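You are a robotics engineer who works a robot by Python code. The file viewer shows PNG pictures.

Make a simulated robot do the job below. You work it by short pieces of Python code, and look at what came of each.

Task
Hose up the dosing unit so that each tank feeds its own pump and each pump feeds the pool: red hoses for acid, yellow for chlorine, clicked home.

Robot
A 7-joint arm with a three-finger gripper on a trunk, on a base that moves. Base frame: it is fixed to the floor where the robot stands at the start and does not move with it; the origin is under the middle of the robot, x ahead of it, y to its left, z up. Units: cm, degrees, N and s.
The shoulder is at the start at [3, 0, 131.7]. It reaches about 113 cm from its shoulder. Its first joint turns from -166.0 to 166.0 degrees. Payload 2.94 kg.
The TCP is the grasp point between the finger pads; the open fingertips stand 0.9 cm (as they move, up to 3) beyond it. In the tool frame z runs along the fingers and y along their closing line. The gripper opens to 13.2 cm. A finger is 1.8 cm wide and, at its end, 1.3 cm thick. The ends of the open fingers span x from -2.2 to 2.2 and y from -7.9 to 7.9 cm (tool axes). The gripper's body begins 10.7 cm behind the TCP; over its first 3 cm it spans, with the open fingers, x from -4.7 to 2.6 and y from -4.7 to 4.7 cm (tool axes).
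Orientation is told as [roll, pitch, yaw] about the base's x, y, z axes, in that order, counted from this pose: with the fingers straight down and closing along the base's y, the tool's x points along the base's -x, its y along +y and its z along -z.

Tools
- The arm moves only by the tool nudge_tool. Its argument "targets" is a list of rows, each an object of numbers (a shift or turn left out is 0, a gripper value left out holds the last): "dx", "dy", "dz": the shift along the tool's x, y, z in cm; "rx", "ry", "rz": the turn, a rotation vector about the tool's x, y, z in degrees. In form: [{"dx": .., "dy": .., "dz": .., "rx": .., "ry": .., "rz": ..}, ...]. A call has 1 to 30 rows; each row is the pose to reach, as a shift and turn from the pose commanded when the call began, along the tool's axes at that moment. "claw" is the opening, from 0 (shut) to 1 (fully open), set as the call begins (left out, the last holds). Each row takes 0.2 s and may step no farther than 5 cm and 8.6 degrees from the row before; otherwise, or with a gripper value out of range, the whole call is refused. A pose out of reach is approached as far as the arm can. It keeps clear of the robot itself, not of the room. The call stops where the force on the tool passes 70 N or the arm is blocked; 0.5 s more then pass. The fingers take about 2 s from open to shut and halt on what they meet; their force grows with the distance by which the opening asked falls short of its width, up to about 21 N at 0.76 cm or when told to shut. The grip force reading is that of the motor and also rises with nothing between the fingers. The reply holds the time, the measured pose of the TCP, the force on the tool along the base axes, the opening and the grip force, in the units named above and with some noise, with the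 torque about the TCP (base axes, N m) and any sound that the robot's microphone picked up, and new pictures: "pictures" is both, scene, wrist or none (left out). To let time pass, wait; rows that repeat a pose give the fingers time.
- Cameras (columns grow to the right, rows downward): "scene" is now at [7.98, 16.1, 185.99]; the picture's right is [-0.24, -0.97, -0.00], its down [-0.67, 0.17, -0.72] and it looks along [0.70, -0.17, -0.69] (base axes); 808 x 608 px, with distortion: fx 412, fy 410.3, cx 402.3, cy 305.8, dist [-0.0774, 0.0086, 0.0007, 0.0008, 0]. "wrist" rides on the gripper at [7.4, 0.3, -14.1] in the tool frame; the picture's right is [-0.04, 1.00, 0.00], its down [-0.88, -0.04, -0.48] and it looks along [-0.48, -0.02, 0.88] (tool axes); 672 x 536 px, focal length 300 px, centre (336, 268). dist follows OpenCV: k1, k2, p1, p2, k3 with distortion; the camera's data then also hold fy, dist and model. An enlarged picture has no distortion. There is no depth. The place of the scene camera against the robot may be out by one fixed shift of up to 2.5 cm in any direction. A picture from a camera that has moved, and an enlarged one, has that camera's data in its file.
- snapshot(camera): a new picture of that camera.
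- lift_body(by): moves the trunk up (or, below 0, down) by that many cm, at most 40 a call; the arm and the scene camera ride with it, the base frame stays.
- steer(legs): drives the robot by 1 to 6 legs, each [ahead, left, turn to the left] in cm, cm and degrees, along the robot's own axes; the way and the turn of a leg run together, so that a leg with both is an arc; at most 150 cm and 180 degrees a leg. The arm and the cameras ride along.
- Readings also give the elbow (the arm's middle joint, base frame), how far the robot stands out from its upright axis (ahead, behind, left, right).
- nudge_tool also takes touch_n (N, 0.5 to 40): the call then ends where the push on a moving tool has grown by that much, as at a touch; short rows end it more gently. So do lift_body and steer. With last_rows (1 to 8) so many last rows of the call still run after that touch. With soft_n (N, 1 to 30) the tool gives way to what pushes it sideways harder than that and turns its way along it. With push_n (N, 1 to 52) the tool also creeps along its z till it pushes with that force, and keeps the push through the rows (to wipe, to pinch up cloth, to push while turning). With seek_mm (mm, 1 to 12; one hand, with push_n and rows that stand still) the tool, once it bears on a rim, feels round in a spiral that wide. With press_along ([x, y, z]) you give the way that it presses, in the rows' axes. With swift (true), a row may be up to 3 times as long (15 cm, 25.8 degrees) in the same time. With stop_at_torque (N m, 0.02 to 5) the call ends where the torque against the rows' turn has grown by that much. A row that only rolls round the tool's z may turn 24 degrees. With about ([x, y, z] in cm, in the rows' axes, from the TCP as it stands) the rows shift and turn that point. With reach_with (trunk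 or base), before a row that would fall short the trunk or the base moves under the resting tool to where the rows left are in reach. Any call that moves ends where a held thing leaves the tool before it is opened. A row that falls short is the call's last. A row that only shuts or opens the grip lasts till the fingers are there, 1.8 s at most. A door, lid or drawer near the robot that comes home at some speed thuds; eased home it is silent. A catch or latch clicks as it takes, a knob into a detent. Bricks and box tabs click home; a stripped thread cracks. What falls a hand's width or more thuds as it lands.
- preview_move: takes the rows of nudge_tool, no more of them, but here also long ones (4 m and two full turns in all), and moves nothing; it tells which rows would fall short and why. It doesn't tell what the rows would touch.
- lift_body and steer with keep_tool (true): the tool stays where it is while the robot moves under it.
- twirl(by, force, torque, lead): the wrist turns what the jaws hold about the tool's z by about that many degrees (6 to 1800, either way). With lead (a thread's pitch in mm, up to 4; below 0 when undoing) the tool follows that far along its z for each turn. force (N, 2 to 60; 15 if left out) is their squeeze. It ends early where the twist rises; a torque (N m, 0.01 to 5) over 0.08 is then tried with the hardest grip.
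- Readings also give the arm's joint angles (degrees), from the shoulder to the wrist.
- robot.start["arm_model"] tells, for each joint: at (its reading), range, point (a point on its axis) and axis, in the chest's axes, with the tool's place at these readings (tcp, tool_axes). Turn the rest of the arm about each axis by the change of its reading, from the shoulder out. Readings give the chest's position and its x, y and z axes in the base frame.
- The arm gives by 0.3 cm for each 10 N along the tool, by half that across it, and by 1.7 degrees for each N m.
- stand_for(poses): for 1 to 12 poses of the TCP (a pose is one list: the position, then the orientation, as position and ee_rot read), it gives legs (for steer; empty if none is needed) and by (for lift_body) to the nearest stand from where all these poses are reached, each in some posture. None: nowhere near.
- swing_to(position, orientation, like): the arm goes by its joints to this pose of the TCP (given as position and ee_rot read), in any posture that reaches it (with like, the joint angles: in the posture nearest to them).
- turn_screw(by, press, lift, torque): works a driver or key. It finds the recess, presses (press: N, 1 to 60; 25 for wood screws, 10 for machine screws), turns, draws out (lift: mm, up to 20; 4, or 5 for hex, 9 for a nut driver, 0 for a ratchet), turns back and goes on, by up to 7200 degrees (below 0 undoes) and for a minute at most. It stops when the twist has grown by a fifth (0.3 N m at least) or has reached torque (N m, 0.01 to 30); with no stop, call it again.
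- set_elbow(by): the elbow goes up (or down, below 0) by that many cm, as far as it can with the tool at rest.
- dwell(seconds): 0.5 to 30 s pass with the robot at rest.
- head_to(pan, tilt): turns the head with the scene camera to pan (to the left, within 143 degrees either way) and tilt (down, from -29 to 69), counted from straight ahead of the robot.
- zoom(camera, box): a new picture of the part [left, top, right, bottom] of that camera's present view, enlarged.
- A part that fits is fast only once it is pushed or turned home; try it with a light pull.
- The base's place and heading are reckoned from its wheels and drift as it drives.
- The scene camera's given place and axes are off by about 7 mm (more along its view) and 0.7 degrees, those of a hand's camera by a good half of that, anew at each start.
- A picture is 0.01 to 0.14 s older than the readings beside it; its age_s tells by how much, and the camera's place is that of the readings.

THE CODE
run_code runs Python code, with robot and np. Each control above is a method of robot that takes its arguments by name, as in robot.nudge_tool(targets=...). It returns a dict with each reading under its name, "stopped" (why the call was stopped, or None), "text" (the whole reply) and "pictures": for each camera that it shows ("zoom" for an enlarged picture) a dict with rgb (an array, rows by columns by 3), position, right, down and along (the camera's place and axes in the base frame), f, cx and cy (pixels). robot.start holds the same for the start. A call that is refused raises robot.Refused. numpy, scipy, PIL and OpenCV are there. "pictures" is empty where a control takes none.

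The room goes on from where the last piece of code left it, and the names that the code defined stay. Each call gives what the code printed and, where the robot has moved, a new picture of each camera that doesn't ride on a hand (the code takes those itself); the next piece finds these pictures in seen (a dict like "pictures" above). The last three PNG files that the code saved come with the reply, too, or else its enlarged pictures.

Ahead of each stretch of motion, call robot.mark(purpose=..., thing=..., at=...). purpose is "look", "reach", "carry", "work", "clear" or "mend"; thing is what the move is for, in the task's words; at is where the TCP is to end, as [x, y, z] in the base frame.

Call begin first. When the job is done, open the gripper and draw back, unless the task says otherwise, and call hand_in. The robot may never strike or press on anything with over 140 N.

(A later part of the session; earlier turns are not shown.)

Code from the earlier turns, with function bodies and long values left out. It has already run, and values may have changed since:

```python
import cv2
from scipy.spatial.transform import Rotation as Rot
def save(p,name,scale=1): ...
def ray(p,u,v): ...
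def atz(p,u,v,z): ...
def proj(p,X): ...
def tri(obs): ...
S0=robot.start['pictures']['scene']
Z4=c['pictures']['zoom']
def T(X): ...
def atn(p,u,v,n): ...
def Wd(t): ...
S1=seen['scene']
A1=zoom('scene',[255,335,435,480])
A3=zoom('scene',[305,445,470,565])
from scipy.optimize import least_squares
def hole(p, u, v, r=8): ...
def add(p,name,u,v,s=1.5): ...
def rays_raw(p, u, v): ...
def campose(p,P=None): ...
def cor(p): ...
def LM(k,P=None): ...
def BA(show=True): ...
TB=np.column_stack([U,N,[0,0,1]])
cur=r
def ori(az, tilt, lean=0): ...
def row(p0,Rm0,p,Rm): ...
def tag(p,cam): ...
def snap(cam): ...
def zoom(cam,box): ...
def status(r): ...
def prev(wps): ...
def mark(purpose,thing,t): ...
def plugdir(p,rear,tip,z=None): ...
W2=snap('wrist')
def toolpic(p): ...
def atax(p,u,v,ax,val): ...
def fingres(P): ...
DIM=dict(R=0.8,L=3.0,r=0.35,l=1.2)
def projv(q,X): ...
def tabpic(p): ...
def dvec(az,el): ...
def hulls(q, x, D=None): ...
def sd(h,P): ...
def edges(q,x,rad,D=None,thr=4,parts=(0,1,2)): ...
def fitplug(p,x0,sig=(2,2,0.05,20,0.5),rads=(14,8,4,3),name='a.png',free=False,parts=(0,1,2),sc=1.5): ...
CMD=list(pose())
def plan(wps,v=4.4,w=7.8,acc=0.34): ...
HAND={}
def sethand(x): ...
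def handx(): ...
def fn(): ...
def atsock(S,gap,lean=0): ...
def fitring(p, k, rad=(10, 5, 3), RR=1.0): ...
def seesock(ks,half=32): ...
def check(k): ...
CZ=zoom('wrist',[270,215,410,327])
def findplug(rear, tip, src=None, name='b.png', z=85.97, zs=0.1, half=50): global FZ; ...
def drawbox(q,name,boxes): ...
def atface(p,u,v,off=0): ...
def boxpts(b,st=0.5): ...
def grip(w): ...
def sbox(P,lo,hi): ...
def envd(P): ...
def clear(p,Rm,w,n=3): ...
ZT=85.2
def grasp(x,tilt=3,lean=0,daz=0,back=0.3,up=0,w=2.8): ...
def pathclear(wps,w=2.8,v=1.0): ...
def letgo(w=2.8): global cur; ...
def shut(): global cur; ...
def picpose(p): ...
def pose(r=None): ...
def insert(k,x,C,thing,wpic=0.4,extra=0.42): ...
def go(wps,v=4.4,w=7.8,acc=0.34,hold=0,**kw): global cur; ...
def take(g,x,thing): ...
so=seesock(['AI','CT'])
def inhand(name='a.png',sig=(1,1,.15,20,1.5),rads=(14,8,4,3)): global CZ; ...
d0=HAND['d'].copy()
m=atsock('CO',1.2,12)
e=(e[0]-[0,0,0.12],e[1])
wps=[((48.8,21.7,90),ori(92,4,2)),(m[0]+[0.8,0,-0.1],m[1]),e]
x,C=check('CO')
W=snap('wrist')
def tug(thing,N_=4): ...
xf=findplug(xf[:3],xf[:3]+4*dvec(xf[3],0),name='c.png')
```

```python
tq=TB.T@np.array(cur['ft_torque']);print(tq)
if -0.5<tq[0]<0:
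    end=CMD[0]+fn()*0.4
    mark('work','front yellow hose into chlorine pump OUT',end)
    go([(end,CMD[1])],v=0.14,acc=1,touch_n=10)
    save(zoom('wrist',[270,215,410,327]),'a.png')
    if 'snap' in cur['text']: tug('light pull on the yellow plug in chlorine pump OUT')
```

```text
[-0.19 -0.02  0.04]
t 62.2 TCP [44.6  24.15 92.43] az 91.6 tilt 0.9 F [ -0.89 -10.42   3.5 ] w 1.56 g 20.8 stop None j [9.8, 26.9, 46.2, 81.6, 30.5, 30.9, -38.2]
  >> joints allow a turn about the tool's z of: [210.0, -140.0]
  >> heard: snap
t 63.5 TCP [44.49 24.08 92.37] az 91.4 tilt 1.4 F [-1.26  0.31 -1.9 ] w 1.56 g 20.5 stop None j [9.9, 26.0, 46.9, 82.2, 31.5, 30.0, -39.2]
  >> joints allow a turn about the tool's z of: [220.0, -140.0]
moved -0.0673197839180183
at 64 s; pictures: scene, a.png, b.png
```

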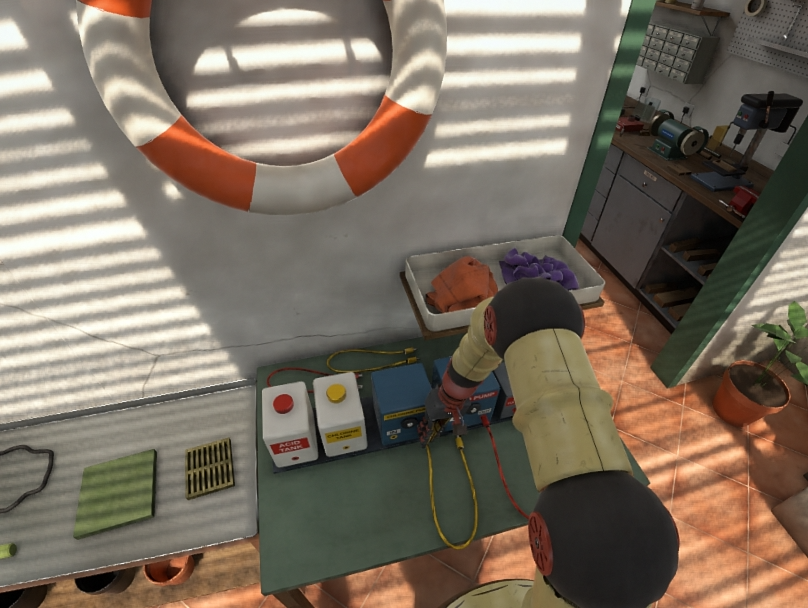

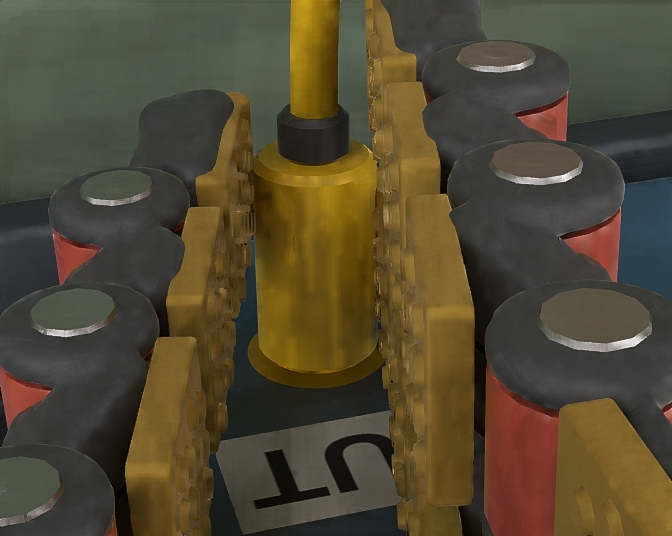

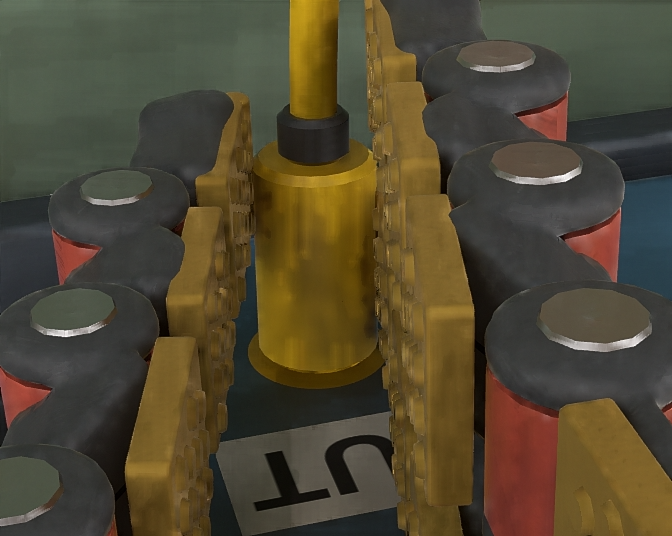

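```python
go([(CMD[0]-fn()*0.22,CMD[1])],v=0.12,acc=1)
F=TB.T@np.array(cur['contact_force'])
if F[1]>1.8:
    xf=findplug(xf[:3],xf[:3]+4*dvec(xf[3],0),name=None)
    g=grasp(xf,3,0,0,0.1);pre=(g[0]+[0,-0.1,2.0],g[1]);print(clear(*g,2.8))
    p,Rm=pose();up=(p-Rm[:,2]*2.4+[0,-1.8,0],Rm)
    wps=[up,((51,21.5,93.8),ori(88,3,4)),pre];pathclear(wps)
    mark('clear','yellow plug in chlorine pump OUT',up[0]);letgo(2.6)
    mark('reach','front yellow hose, second plug',pre[0])
    go(wps,v=2.2,w=5)
    xf=findplug(xf[:3],xf[:3]+4*dvec(xf[3],0),zs=.3)
```

```text
t 64.0 TCP [44.58 24.09 92.45] az 91.2 tilt 1.5 F [-0.5   4.36 -2.1 ] w 1.56 g 21.0 stop None j [9.9, 25.7, 47.1, 82.4, 31.8, 29.7, -39.5]
  >> joints allow a turn about the tool's z of: [220.0, -140.0]
plug [53.09 21.86 86.03 84.8  -0.84]
[(1.05, 'side', 'pumpA'), (1.86, 'side', 'headA'), (2.16, 'front', 'plate')]
path clearance [(0.56, 'front', 'headC', 0), (1.04, 'front', 'headC', 1), (1.15, 'side', 'pumpA', 13)] of 14
t 66.0 TCP [44.66 24.09 92.39] az 91.3 tilt 1.3 F [0.02 0.36 1.  ] w 2.58 g 0.1 stop None j [9.8, 26.0, 46.9, 82.2, 31.5, 29.9, -39.2]
  >> mean force: [-0.09, 0.85, 0.08]
  >> joints allow a turn about the tool's z of: [220.0, -140.0]
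t 68.2 TCP [53.31 21.35 90.14] az 84.9 tilt 2.7 F [ 0.38 -0.16  0.  ] w 2.58 g 0.0 stop None j [12.3, 26.8, 44.7, 88.8, 2.0, 16.7, -8.8]
  >> joints allow a turn about the tool's z of: [180.0, -160.0]
plug [53.1  21.75 86.03 85.08 -0.54]
at 68 s; pictures: scene, b.png
```

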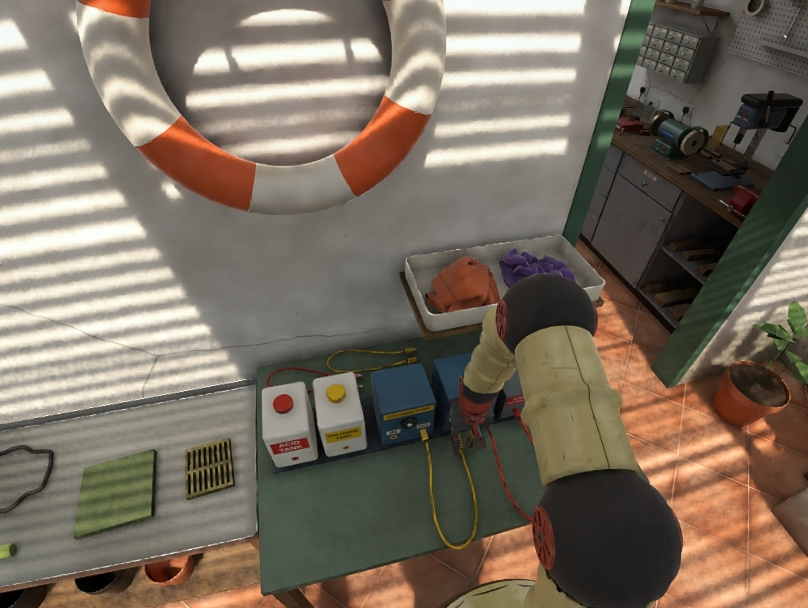

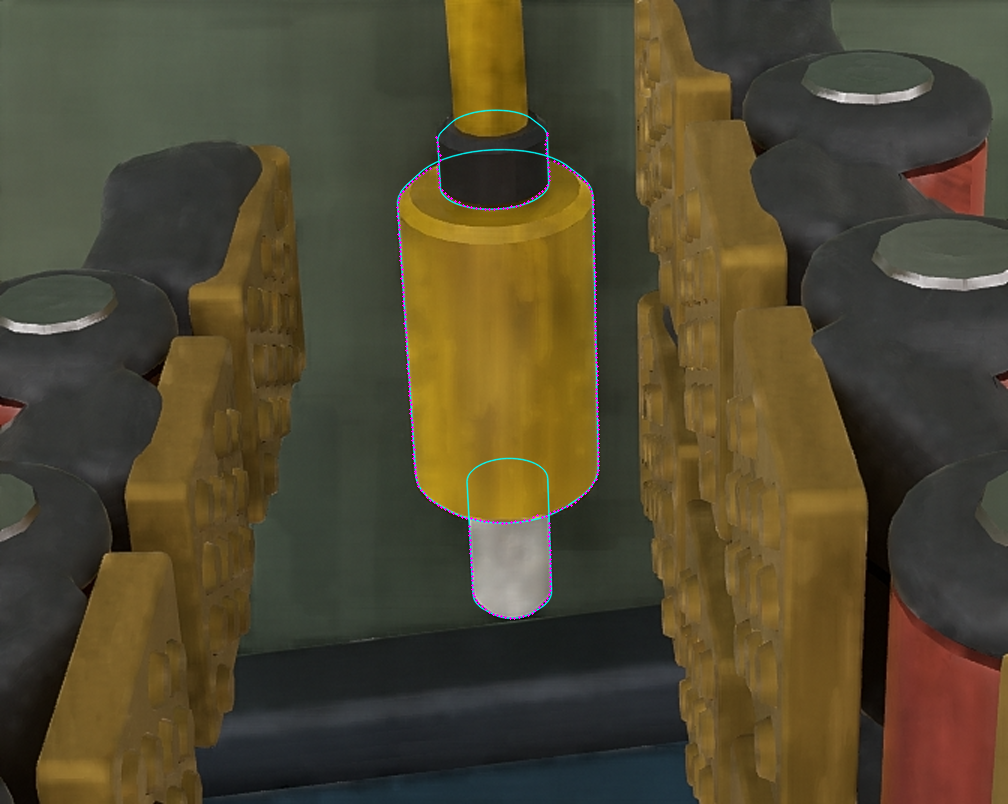

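```python
g=grasp(xf,3,0,0,0.1)
x=take(g,xf,'front yellow hose, second plug');print(x)
if 1.5<cur['gripper_width']<1.65:
    e=atsock('CP',0.4)
    wps=[((53.5,20.8,95),ori(84,3)),((60,19.5,100.5),ori(80,0)),((72,20,99.5),ori(82,0)),((78.6,21.6,94.5),ori(90,3)),e];pathclear(wps,1.6)
    mark('carry','front yellow hose to CHLORINE TO POOL',e[0])
    go(wps,v=3,w=6)
    x,C=check('CP')
    W=snap('wrist');save(W,'w.png',1.3)
```

```text
t 69.3 TCP [53.04 21.66 88.07] az 84.9 tilt 3.2 F [-0.06 -0.58  0.6 ] w 2.58 g 0.1 stop None j [11.9, 29.2, 45.4, 87.2, 1.9, 14.8, -8.4]
  >> joints allow a turn about the tool's z of: [180.0, -160.0]
t 70.3 TCP [53.01 21.66 88.02] az 84.9 tilt 3.1 F [ 0.06  0.58 -0.3 ] w 1.58 g 20.9 stop None j [11.9, 29.3, 45.3, 87.1, 1.9, 14.9, -8.2]
  >> mean force: [-0.07, 0.08, 0.09]
  >> joints allow a turn about the tool's z of: [180.0, -160.0]
expected [0.01 0.   2.  ] 3.6660389845084356
in hand [-0.01  0.02  1.98] yaw -0.1 pitch 2.7
[53.   21.78 86.05 84.86  0.43]
path clearance [(1.32, 'side', 'pumpA', 0), (1.43, 'side', 'pumpA', 1), (1.57, 'side', 'pumpA', 2)] of 40
t 74.5 TCP [79.35 22.84 92.14] az 91.0 tilt 2.5 F [ 0.52  0.86 -0.1 ] w 1.58 g 21.0 stop None j [35.8, 38.2, 35.3, 73.0, 3.2, 31.3, -39.2]
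  >> joints allow a turn about the tool's z of: [210.0, -130.0]
in hand [-0.04  0.03  2.02] yaw -0.3 pitch 2.5
plug [79.3  22.96 90.13 90.72  0.04] sock [79.37 27.64 89.78] r 0.967 n 106 model [79.32 27.64 90.16]
tip-sock: side -0.13 depth -0.52 up 0.35
at 75 s; pictures: scene, a.png, w.png
```

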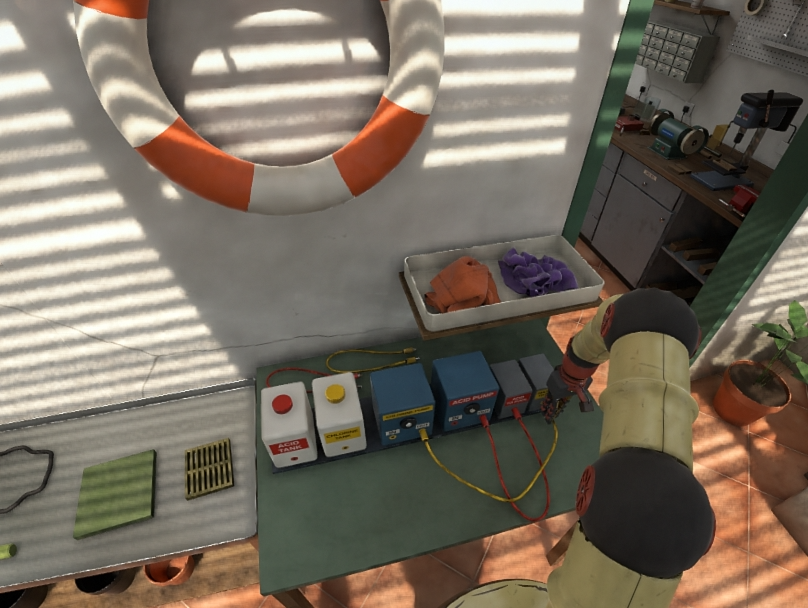

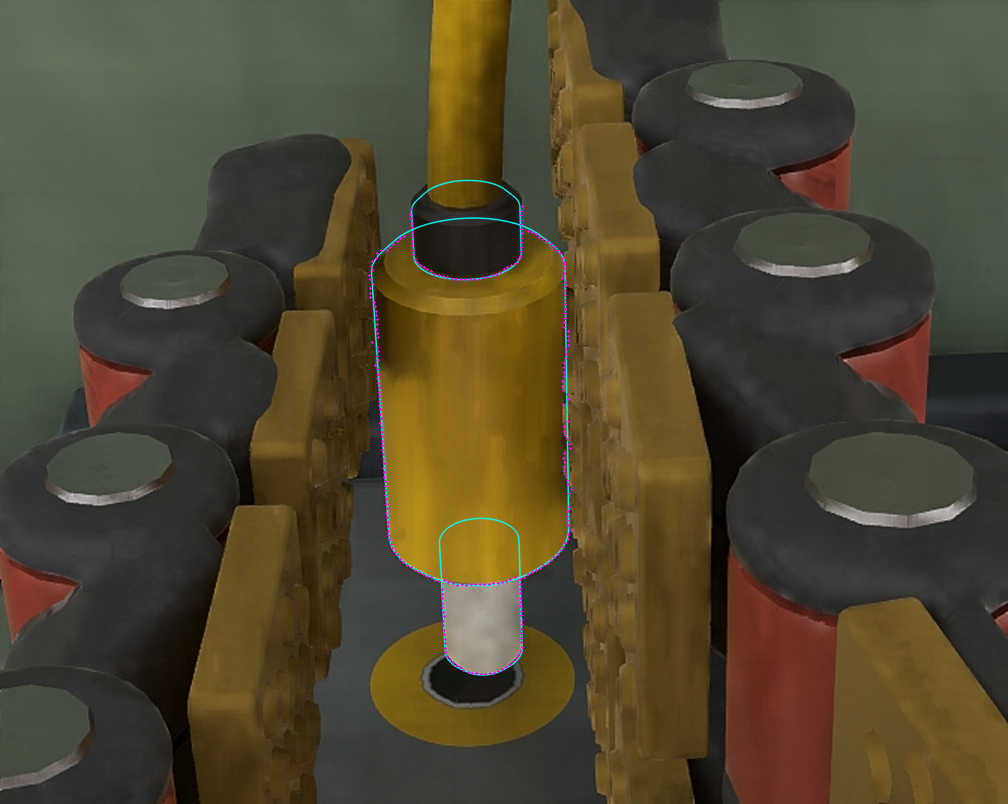

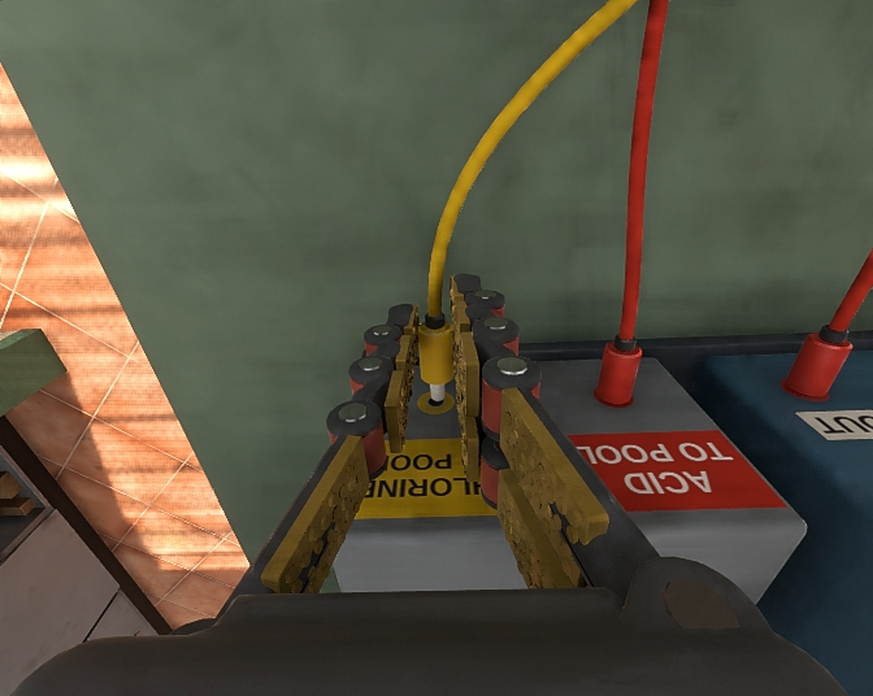

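```python
def insert(k,x,C,thing,wpic=0.4,extra=0.7):
    Rm=pose()[1];tip=x[:3]+(DIM['L']+DIM['l'])*dvec(x[3],x[4]);n=fn()
    uv,C,r,cnt=fitring(CZ,k,RR=0.95);r0=0.952 if k[0]=='C' else 0.944
    o=tabpic(CZ)['position'];C=o+(C-o)*r0/r;zc=wpic*C[2]+(1-wpic)*LM(k)[2];Cb=o+(C-o)*(zc-o[2])/(C[2]-o[2])
    d=Cb-tip;gap=d@n;lat=d-gap*n;print('gap',gap,'corr',lat,'zpic',C[2])
    end=CMD[0]+lat+n*(gap+1.3+extra)
    mark('work',thing,end)
    go([(CMD[0]+lat+n*max(gap-0.12,0.02),CMD[1]),(end,CMD[1])],v=0.26,acc=1,touch_n=22)
    save(zoom('wrist',[270,215,410,327]),'a.png')
    return 'snap' in cur['text']
def tug(thing,N_=3.5):
    F=TB.T@np.array(cur['contact_force']);n=fn();end=CMD[0]-n*(N_-F@n)/18-np.array([0,0,0.04])
    mark('work',thing,end);p0=pose()[0]
    go([(end,CMD[1])],v=0.16,acc=1);print('moved',(pose()[0]-p0)@n)
    save(zoom('wrist',[270,215,410,327]),'b.png')
if insert('CP',x,C,'front yellow hose into CHLORINE TO POOL'): tug('light pull on the yellow plug in CHLORINE TO POOL',2.5)
```

```text
gap 0.26533170548436014 corr [ 0.12  0.   -0.02] zpic 90.03454396986379
t 76.9 TCP [79.26 24.6  92.08] az 90.8 tilt 1.9 F [  1.3  -14.17   2.3 ] w 1.58 g 21.0 stop None j [34.7, 40.8, 33.8, 70.1, 2.5, 33.6, -37.3]
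  >> joints allow a turn about the tool's z of: [210.0, -130.0]
  >> heard: snap
t 78.3 TCP [79.38 24.65 92.13] az 91.2 tilt 2.8 F [-1.27  3.31 -3.1 ] w 1.58 g 21.4 stop None j [35.1, 39.7, 34.4, 71.2, 3.4, 32.2, -38.8]
  >> joints allow a turn about the tool's z of: [210.0, -130.0]
moved 0.04247606308749799
at 78 s; pictures: scene, a.png, b.png
```

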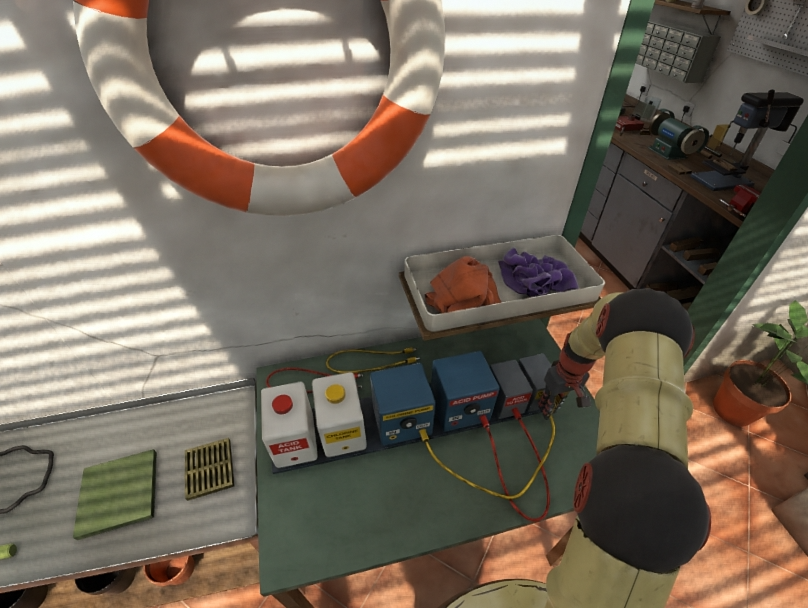

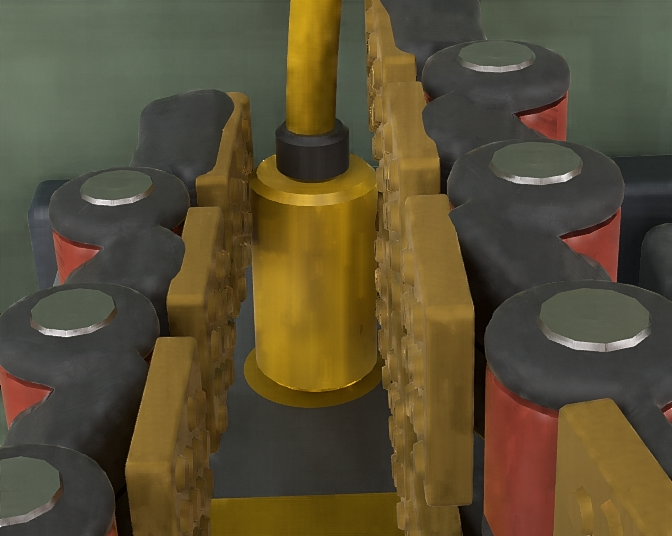

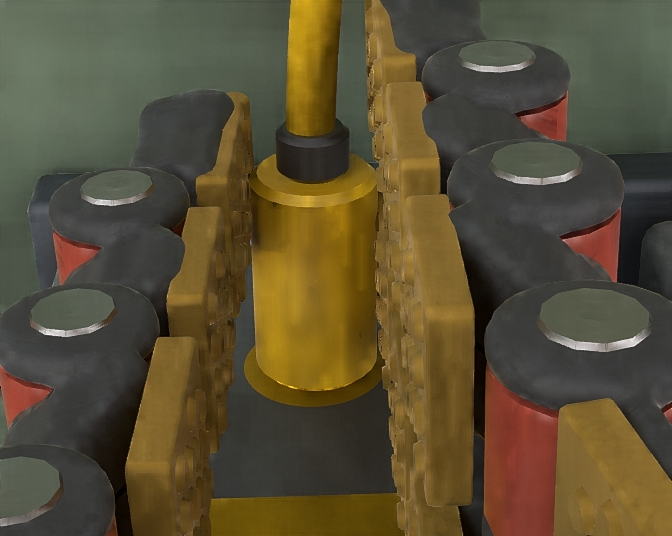

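```python
sil=[(S0,[(527,40),(535,130),(565,225),(620,305),(690,354),(750,366),(820,343),(880,280),(930,190),(960,90),(655,30),(655,140),(690,235),(750,277),(810,250),(860,165),(880,60)],2),
     (S1,[(76,10),(88,70),(125,135),(185,188),(250,212),(310,212),(370,186),(420,130),(443,60),(149,20),(165,90),(215,148),(280,165),(340,148),(380,100),(389,50)],1)]
rr=[ray(tabpic(p),u/s,v/s) for p,l,s in sil for u,v in l];tt=np.linspace(60,170,900)
def tres(y):
    out=[]
    for o,d in rr:
        P=o+tt[:,None]*d;out.append((np.hypot((np.hypot(P[:,0]-y[0],P[:,2]-y[2])-y[3])/y[4],(P[:,1]-y[1])/y[5]).min()-1)*y[4])
    return out
s=least_squares(tres,[26,58,177,32,7,5]);print(s.x,np.std(s.fun));RING=s.x
for k,x0,ps in (('Yb2',[46.2,53.8,86,1,2],[Z4,A1]),('Yb1',[46.3,57.7,86,4,2],[Z4,A1]),('Rb1',[27.4,51.9,86,-5,2],[Z4])):
    print(k,fitplug(ps,x0,sig=(2,2,.1,20,2),name=None,rads=(6,4,3)))
G1=zoom('scene',[255,335,435,420]);save(G1,'a.png',1.3)
print('Rb2 hose',[T(atz(cor(A1),*uv,85.6)) for uv in [(253,234),(278,233)]],LM('Rb2'))
print('Yb strand',[T(atz(cor(A1),*uv,85.5)) for uv in [(337,115),(360,143),(410,151),(450,150),(520,142)]])
```

```text
[ 22.01  57.82 172.1   25.55   5.04   5.01] 0.26492616916564127
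Yb2 [46.13 54.05 86.01 -0.56  2.12]
Yb1 [46.22 58.04 86.07  0.44  2.73]
Rb1 [27.41 52.13 86.   -7.77  2.07]
Rb2 hose [array([14.27, 49.51, 85.6 ]), array([16.06, 49.19, 85.6 ])] [30.59 47.35 86.13]
Yb strand [array([21.33, 59.31, 85.5 ]), array([22.78, 56.17, 85.5 ]), array([26.43, 54.54, 85.5 ]), array([29.42, 53.95, 85.5 ]), array([34.78, 53.5 , 85.5 ])]
at 78 s; pictures: a.png
```

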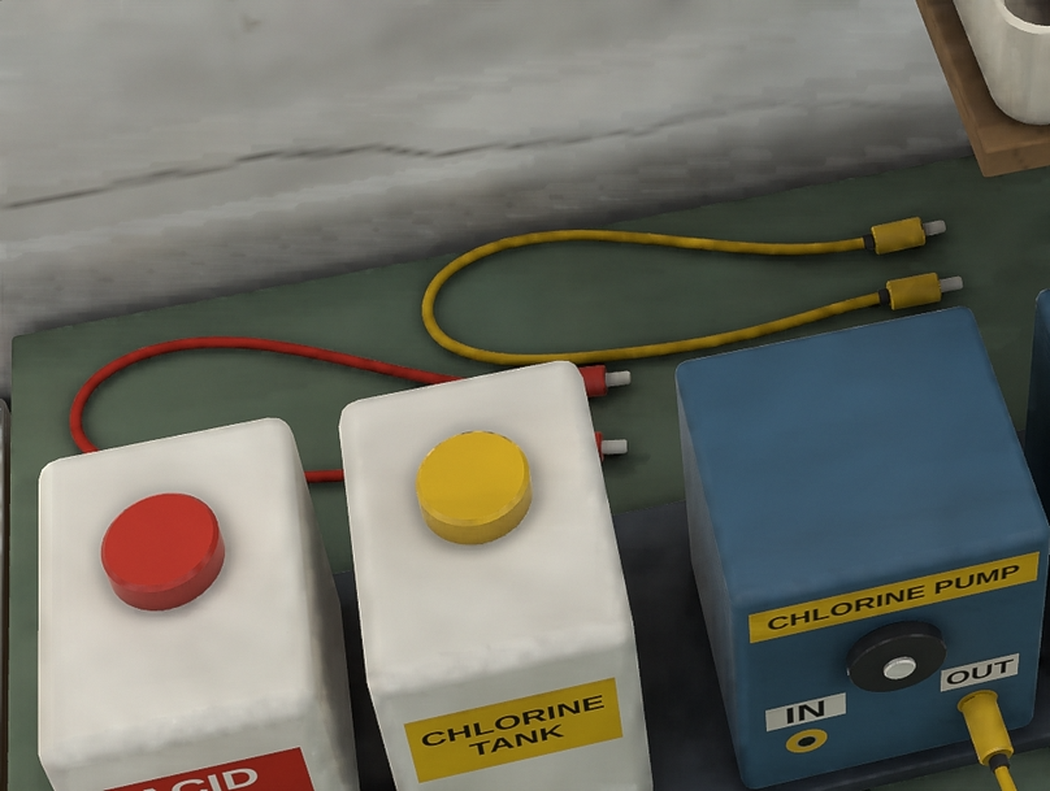

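```python
_envd=envd
def envd(P):
    E=_envd(P);E['ring']=np.hypot(np.hypot(P[:,0]-22,P[:,2]-172.1)-25.55,P[:,1]-57.8)-5.6;return E
xb=np.array([26.5,47.9,86,-8,2.])
g=grasp(xb,4,0,0,0.1);pre=(g[0]+[-0.1,0,2.4],g[1]);print(clear(*g,2.6))
p,Rm=pose();up=(p+[0,-2,3],Rm)
wps=[up,((62,20,106),ori(65,3)),((38,27,110),ori(25,3)),((27.6,45,109),ori(-5,4)),((26.3,48,101),ori(-8,4)),pre];pathclear(wps,v=2);prev(wps+[g])
mark('clear','yellow plug in CHLORINE TO POOL',up[0]);letgo(2.7)
mark('reach','rear red hose, first plug',pre[0])
go(wps,v=4.4)
xb=findplug(xb[:3],xb[:3]+4*dvec(xb[3],0),zs=.3)
W=snap('wrist');save(W,'w.png',1.3);print(cur['trunk travel left (down, up)'],T(cur['elbow']))
```

```text
[(1.65, 'body', 'tankC'), (2.0, 'thumb', 'tankC'), (2.14, 'thumb', 'plate')]
path clearance [(1.65, 'body', 'tankC', 46), (2.01, 'front', 'pool', 0), (2.15, 'body', 'tankC', 45)] of 47
every row is in reach
t 79.7 TCP [79.36 24.51 92.06] az 91.1 tilt 2.9 F [ 0.18 -0.76  0.  ] w 2.62 g 0.0 stop None j [35.2, 39.8, 34.4, 71.2, 3.4, 32.2, -38.8]
  >> mean force: [0.03, 0.56, -0.4]
  >> joints allow a turn about the tool's z of: [210.0, -130.0]
t 85.5 TCP [26.46 47.68 90.33] az -8.1 tilt 4.4 F [-0.76  0.32 -0.7 ] w 2.62 g 0.0 stop None j [-12.8, 66.5, 18.3, 40.9, -4.8, 55.6, 114.1]
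  >> joints allow a turn about the tool's z of: [50.0, -280.0]
plug [ 26.55  48.05  86.1  -11.05   1.12]
[-38.1, 15.9] [ 33.06  12.08 138.32]
at 86 s; pictures: scene, b.png, w.png
```

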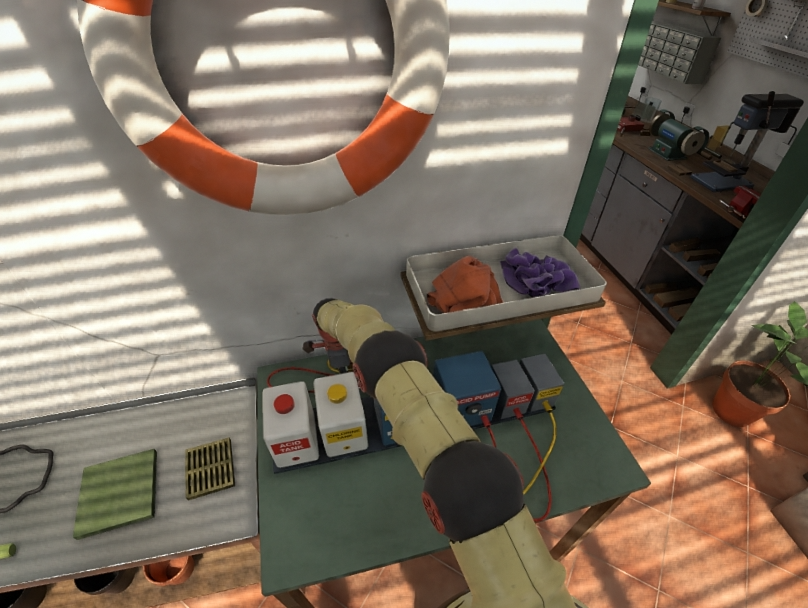

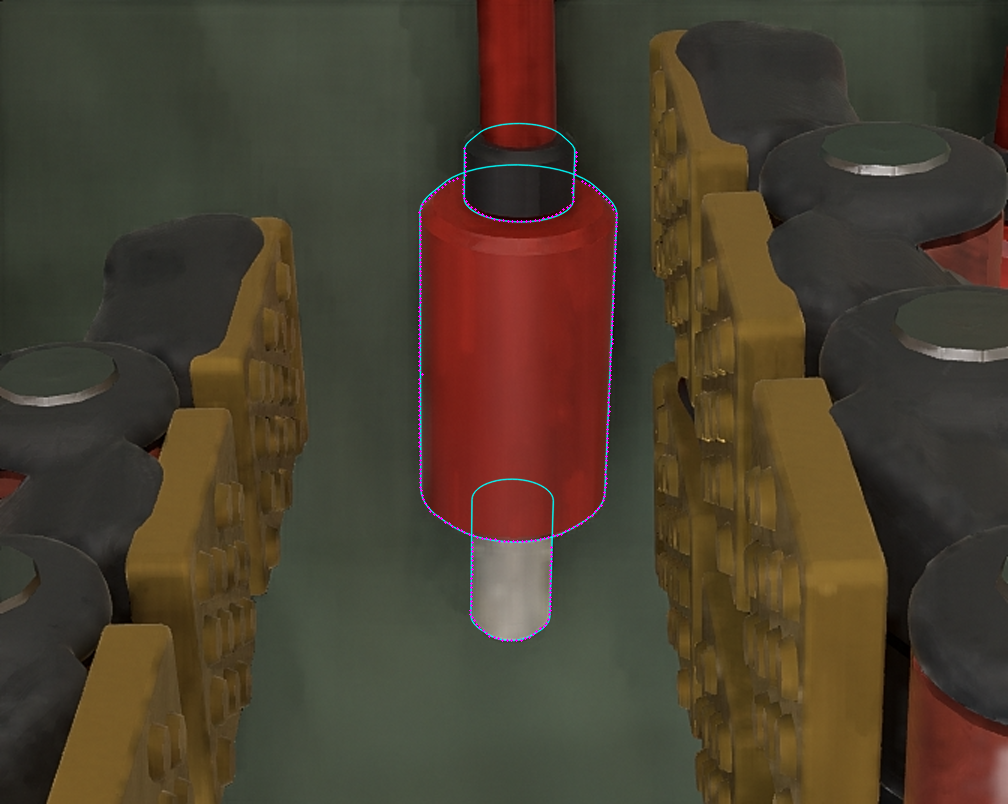

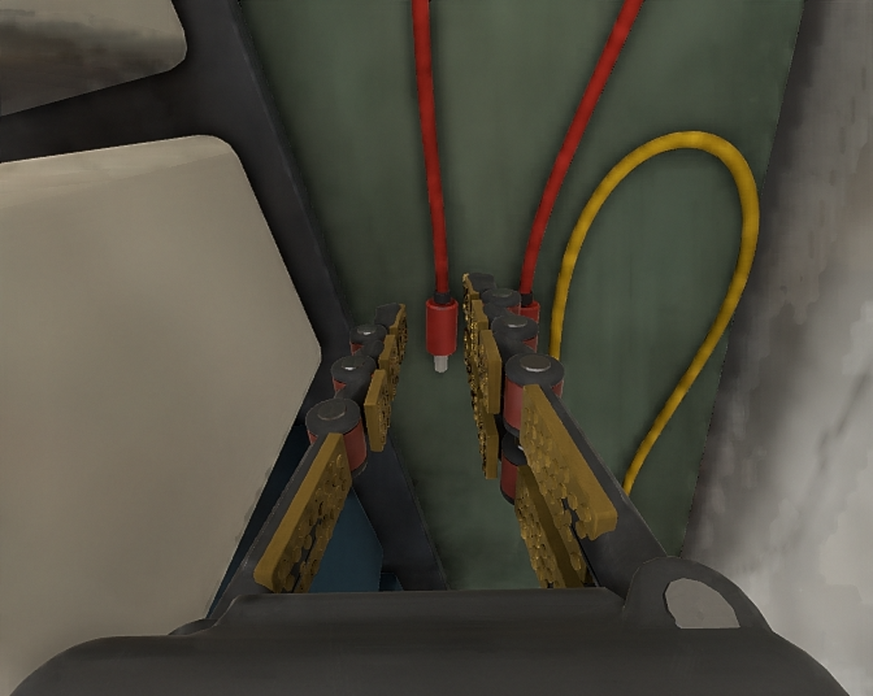

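```python
G2=zoom('scene',[290,280,400,390]);save(G2,'c.png');G2r=cur
g=grasp(xb,4.5,0,0,0.1,up=0.04)
x=take(g,xb,'rear red hose, first plug');print(x)
from scipy.interpolate import splprep,splev
pp=np.array([T(atz(cor(A3),*uv,85.55))[:2] for uv in [(553,198),(500,215),(430,246),(350,274),(260,296),(170,307),(110,300),(72,275),(61,240),(75,195),(120,157),(185,134),(260,129),(350,135),(440,139),(500,133),(531,124)]])
tck,_=splprep(pp.T,s=0.03);dd=np.array(splev(np.linspace(0,1,1000),tck)).T;sl=np.r_[0,np.cumsum(np.linalg.norm(np.diff(dd,axis=0),axis=1))]
NS=22;ELL=sl[-1]/NS;nd=np.stack([np.interp(np.linspace(0,sl[-1],NS+1),sl,dd[:,i]) for i in (0,1)],1)
hd=np.unwrap(np.r_[np.radians(182.4),np.arctan2(*np.diff(nd,axis=0).T[::-1]),np.radians(3)]);TH0=np.zeros((NS+1,3));TH0[:,2]=np.diff(hd);print(sl[-1],np.degrees(TH0[:,2]).round())
LEN=np.r_[[ELL]*NS,2.85]
def skew(v): return np.array([[0,-v[2],v[1]],[v[2],0,-v[0]],[-v[1],v[0],0]])
def fk(th,p0,F0):
    E=Rot.from_rotvec(th).as_matrix();X=[p0];Fs=[];F=F0
    for i in range(NS+1): F=F@E[i];Fs.append(F);X.append(X[-1]+F[:,0]*LEN[i])
    X.append(X[-1]+F[:,0]*1.3)
    return np.array(X),np.array(Fs)
RAD=np.r_[[0.3]*NS,0.8,0.8,0.35]
def root(p,Rm,hp=None,hdir=None):
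    hp=HAND['p'] if hp is None else hp;d=Rm@(HAND['d'] if hdir is None else hdir);ex=-d;ey=-Rm[:,1];ey=ey-ex*(ey@ex);ey/=np.linalg.norm(ey)
    return np.array(p)+Rm@hp,np.column_stack([ex,ey,np.cross(ex,ey)])
def simulate(roots,EI=6000,mp=10,mu=0.8,GJ=0.8,th=None,sign=1,floor=None):
    th0=TH0*sign;th=th0.copy() if th is None else th.copy();K=np.tile([GJ,1,1],NS+1)*EI/ELL;m=np.r_[[ELL]*NS,mp/2+ELL/2,mp/2,0];kc=400.;out=[]
    Xp,_=fk(th,*roots[0]);Nf=m*(Xp[:,2]<87)
    for p0,F0 in roots:
        fl=np.where(Xp[:,1]>-0.3,ZT,-1e3)+RAD
        if floor is not None: fl=np.maximum(fl,floor(Xp)+RAD)
        thp=th.copy()
        for outer in range(3):
            def en(t):
                X,Fs=fk(t,p0,F0);pen=np.maximum(fl-X[:,2],0);s=np.sqrt(((X-Xp)[:,:2]**2).sum(1)+0.01**2)
                return .5*K@((t-th0).ravel()**2)+m@X[:,2]+.5*kc*pen@pen+mu*Nf@s+0.002*m@((X-Xp)**2).sum(1),X,Fs,pen,s
            for it in range(14):
                e,X,Fs,pen,s=en(th);Gx=0.004*m[:,None]*(X-Xp);Gx[:,2]+=m-kc*pen;Gx[:,:2]+=(mu*Nf/s)[:,None]*(X-Xp)[:,:2]
                Dg=np.stack([mu*Nf/s,mu*Nf/s,kc*(fl-X[:,2]>-0.02)],1)+0.004*m[:,None]+0.02*m[:,None]
                J=np.zeros((NS+3,3,NS+1,3))
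                for i in range(NS+1):
                    S_=skew(th[i]);A=Fs[i]@(np.eye(3)-S_/2+S_@S_/6);J[i+1:,:,i,:]=np.cross(A.T[None],(X[i+1:]-X[i])[:,None]).transpose(0,2,1)
                J=J.reshape(3*(NS+3),-1);g_=K*(th-th0).ravel()+J.T@Gx.ravel();st=-np.linalg.solve(np.diag(K)+J.T@(Dg.ravel()[:,None]*J),g_).reshape(-1,3)
                a=1.
                while a>0.01 and en(th+a*st)[0]>e:a/=2
                th=th+a*st
                if np.abs(J@(a*st).ravel()).max()<0.004:break
            Nf=0.5*Nf+0.5*np.minimum(kc*en(th)[3],80)
        Xp=fk(th,p0,F0)[0];out.append(Xp)
    return np.array(out),th
def pathroots(start,wps,v=1.5,hp=None,hdir=None):
    old=list(CMD);CMD[:]=[np.array(start[0],float),start[1]];rows,P,Q=plan(wps,v,4,1);CMD[:]=old
    return [root(*start,hp,hdir)]+[root(a,b,hp,hdir) for a,b in zip(P,Q)]
def freeend(X): d=X[-2]-X[-3];return np.r_[X[-3],np.degrees(np.arctan2(d[1],d[0])),np.degrees(np.arcsin(d[2]/2.85))]
import time
ro=pathroots(((39.9,14.4,88.05),ori(2.4,3)),[((42,14,91),ori(3,3)),((60,14.5,92.5),ori(45,3)),((70.8,21.9,92.4),ori(91,2.3))])
print('seen',plugdir(so['AI'][0] if False else W2,(0,0),(1,1))[2] if False else '(54.3,22.3) az ~120')
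for EI,mp in ((2000,10),(5000,10),(10000,10),(5000,25)):
    t=time.time();Xs,th=simulate(ro,EI,mp);print(EI,mp,freeend(Xs[-1]),Xs[-1][11],round(time.time()-t,1))
```

```text
t 86.8 TCP [26.57 48.16 88.42] az -11.1 tilt 4.7 F [-0.68 -0.74  0.2 ] w 2.62 g 0.0 stop None j [-12.8, 70.2, 17.0, 38.1, -5.1, 56.2, 117.2]
  >> joints allow a turn about the tool's z of: [50.0, -280.0]
t 87.7 TCP [26.61 48.1  88.38] az -11.1 tilt 4.8 F [-0.08 -0.94  0.  ] w 1.56 g 20.6 stop None j [-12.8, 70.2, 17.0, 38.2, -5.2, 56.2, 117.2]
  >> mean force: [-0.08, -0.04, -0.02]
  >> joints allow a turn about the tool's z of: [50.0, -280.0]
expected [0.24 0.   2.27] 3.653279462645926
in hand [0.05 0.04 2.27] yaw -0.8 pitch 3.7
[ 26.76  48.12  86.12 -11.91   1.09]
55.36972031011809 [  1.   7.  -0.  -5.  -4.  -2.  -1.  -5. -12. -19. -31. -45. -35. -20.
 -13.  -9.  -5.  -2.   0.   3.   6.   9.   2.]
seen (54.3,22.3) az ~120
2000 10 [ 49.53  26.07  85.96 105.43   2.44] [55.43  0.93 85.48] 0.4
5000 10 [ 51.9   23.8   85.95 115.95   2.41] [59.64 -1.19 85.13] 0.3
10000 10 [ 53.92  22.62  85.97 116.79   0.58] [62.16 -2.22 85.41] 0.4
5000 25 [ 48.71  22.04  85.93 125.13   1.25] [60.18 -1.67 85.12] 0.4
at 88 s; pictures: scene, c.png, a.png
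```

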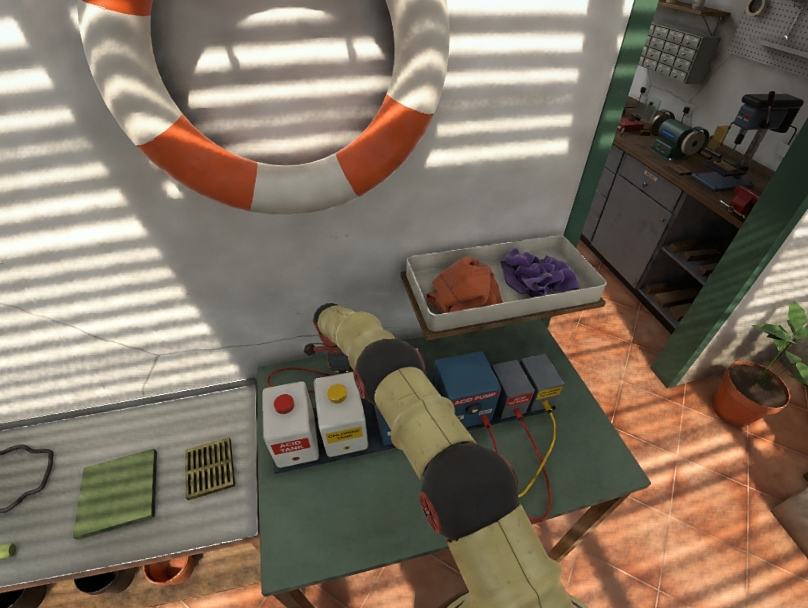

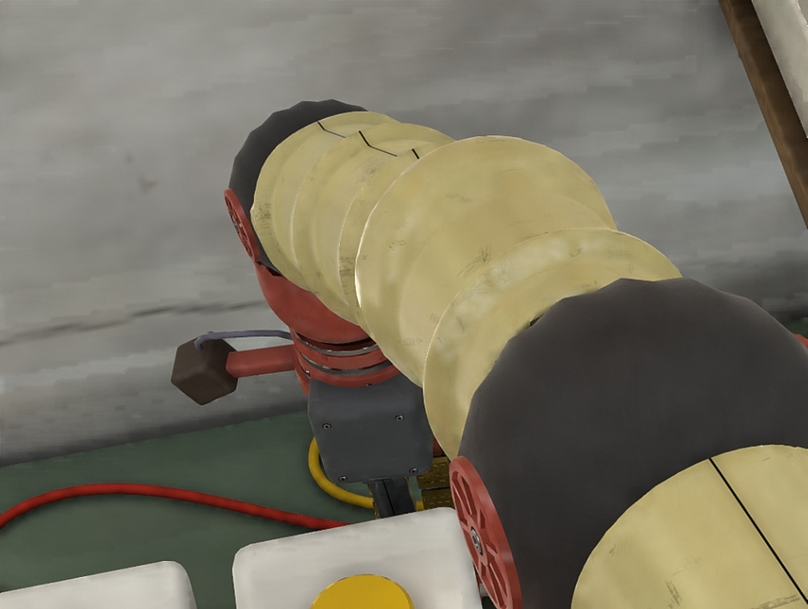

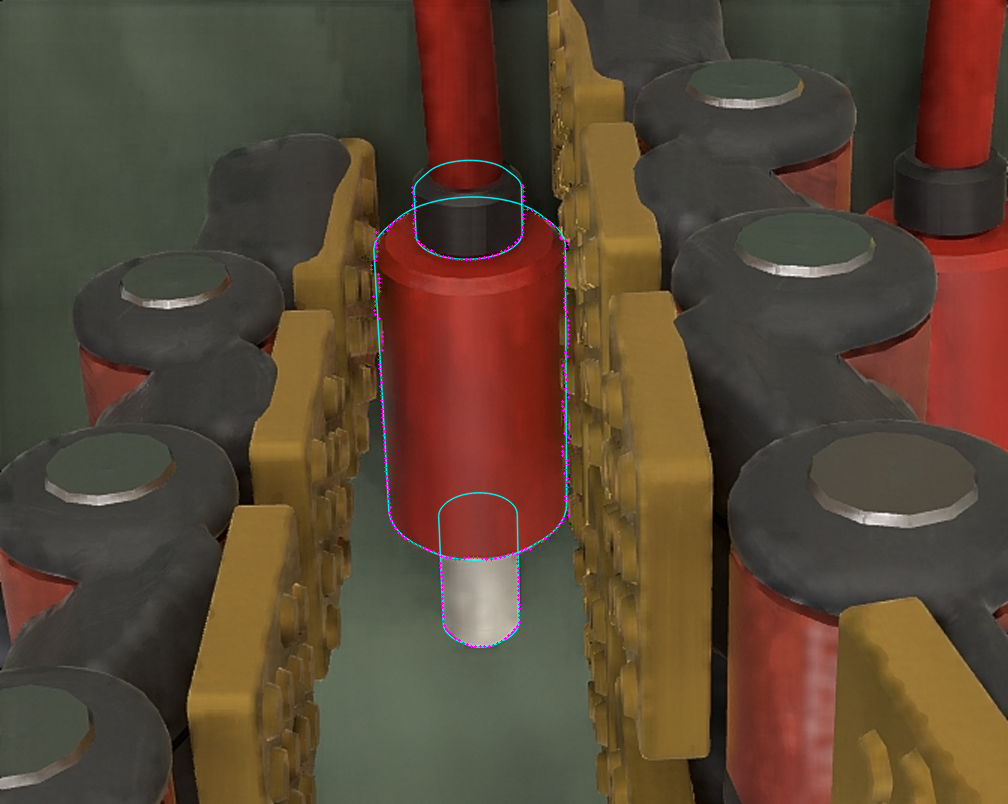

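```python
def show(Xs,name='a.png',ev=4):
    im=np.full((620,1300,3),255,np.uint8);s=7
    fa=lambda X:np.stack([20+s*X[...,0],600-s*(X[...,1]+15)],-1);fb=lambda X:np.stack([720+s*(X[...,1]+15),600-s*(X[...,2]-75)],-1)
    for f,a,b in ((fa,(0,0,0),(97,63,0)),(fa,(4.5,26.5,0),(84,41.5,0)),(fa,(46,38.5,0),(97,63,0)),(fb,(0,0,80),(0,63,85.2)),(fb,(0,26.5,85.2),(0,41.5,103))):
        cv2.rectangle(im,tuple(int(v) for v in f(np.array(a))),tuple(int(v) for v in f(np.array(b))),(0,0,0),1)
    for i in list(range(0,len(Xs),ev))+[len(Xs)-1]:
        t=i/len(Xs);c=(int(255*t),int(160*np.sin(np.pi*t)),int(255*(1-t)))
        for f in (fa,fb): cv2.polylines(im,[f(Xs[i]).astype(np.int32)],False,c,1+(i==len(Xs)-1),cv2.LINE_AA);cv2.circle(im,tuple(int(v) for v in f(Xs[i][-2])),4,c,-1)
    save(im,name)
def hoseclear(Xs):
    E=envd(Xs.reshape(-1,3));return sorted((round(float(d.min()),1),k,int(d.argmin()//Xs.shape[1])) for k,d in E.items())[:4]
st=pose()
lift=[((26,48.3,100),ori(-10,4,0)),((25,47.5,120),ori(-8,4,8)),((25,46,145),ori(-5,4,20))]
for EI,mp in ((5000,10),(15000,10),(10000,20),(10000,10)):
    Xs,th=simulate(pathroots(st,lift),EI,mp);print(EI,mp,freeend(Xs[-1]),Xs[-1].min(0),Xs[-1].max(0),hoseclear(Xs))
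show(Xs);pathclear(lift,1.6,2)
```

```text
5000 10 [ 22.1   55.31 104.56  42.   -62.41] [  6.73  43.66 100.88] [ 25.18  56.6  142.89] [(2.5, 'wall', 5), (5.1, 'plate', 0), (6.0, 'ring', 38), (6.8, 'tankC', 0)]
15000 10 [ 24.76  52.39 125.64   2.62 -28.16] [  1.11  46.75 123.68] [ 28.42  56.29 142.89] [(2.5, 'wall', 2), (5.1, 'plate', 0), (5.9, 'ring', 38), (6.8, 'tankC', 0)]
10000 20 [ 21.34  53.04 112.41  17.44 -55.23] [  2.23  46.15 109.  ] [ 25.18  53.74 142.89] [(2.5, 'wall', 2), (5.1, 'plate', 0), (6.0, 'ring', 38), (6.8, 'tankC', 0)]
10000 10 [ 24.33  53.2  118.35  10.79 -39.15] [  1.99  46.57 115.73] [ 27.49  54.7  142.89] [(2.5, 'wall', 2), (5.1, 'plate', 0), (6.0, 'ring', 38), (6.8, 'tankC', 0)]
path clearance [(1.87, 'body', 'tankC', 0), (1.93, 'wrist', 'ring', 11), (2.14, 'wrist', 'ring', 12)] of 29
at 88 s; pictures: a.png
```

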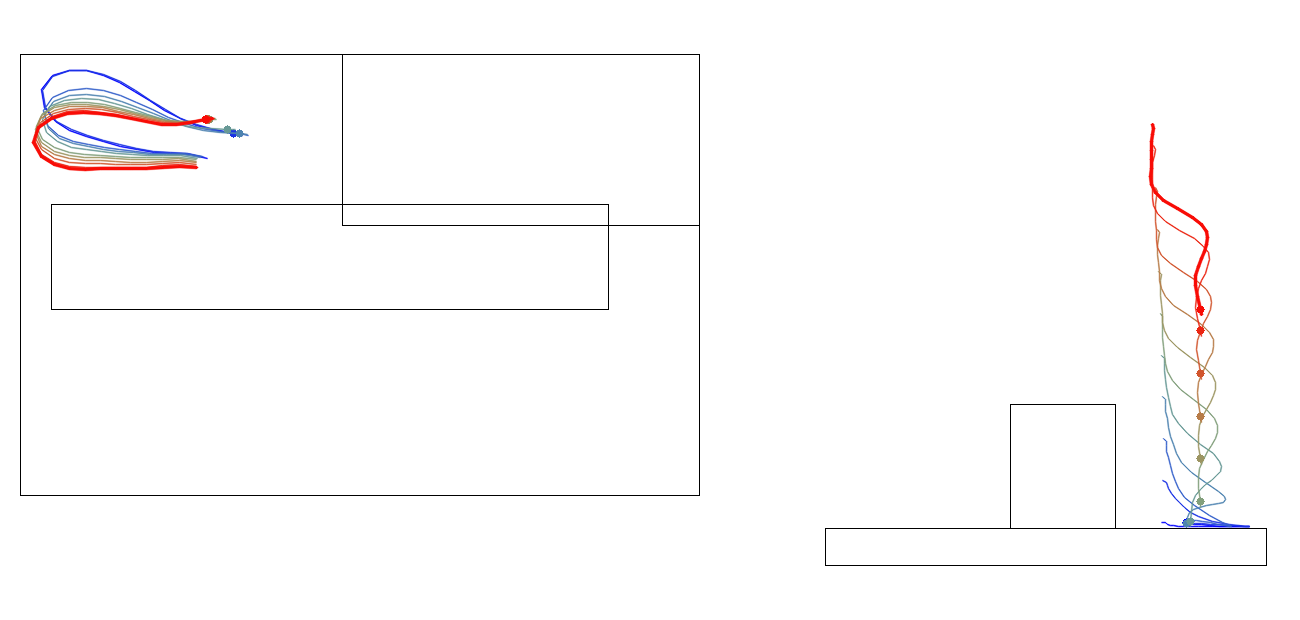

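```python
lift=[((26.2,48.1,98),ori(-10,4,1)),((25.5,46.5,116),ori(-8,4,9)),((25,44.5,141),ori(-5,4,14))]
pathclear(lift,1.6,2);prev(lift)
mark('carry','rear red hose over the unit to acid pump IN',lift[-1][0])
Xs,thL=simulate(pathroots(pose(),lift),10000,10)
go(lift,v=3.2,w=6,acc=0.25)
W=snap('wrist');save(W,'w.png',1.3)
H1=zoom('scene',[200,170,420,400]);save(H1,'a.png',1.3)
```

```text
path clearance [(1.79, 'body', 'tankC', 0), (2.05, 'body', 'tankC', 1), (3.1, 'thumb', 'tankC', 2)] of 27
every row is in reach
t 92.2 TCP [ 24.96  44.55 140.76] az -5.9 tilt 4.0 F [-0.14 -0.52 -1.  ] w 1.56 g 20.5 stop None j [-16.0, 29.9, 10.4, 52.7, -9.0, 75.6, 113.2]
  >> joints allow a turn about the tool's z of: [60.0, -280.0]
at 93 s; pictures: scene, w.png, a.png
```

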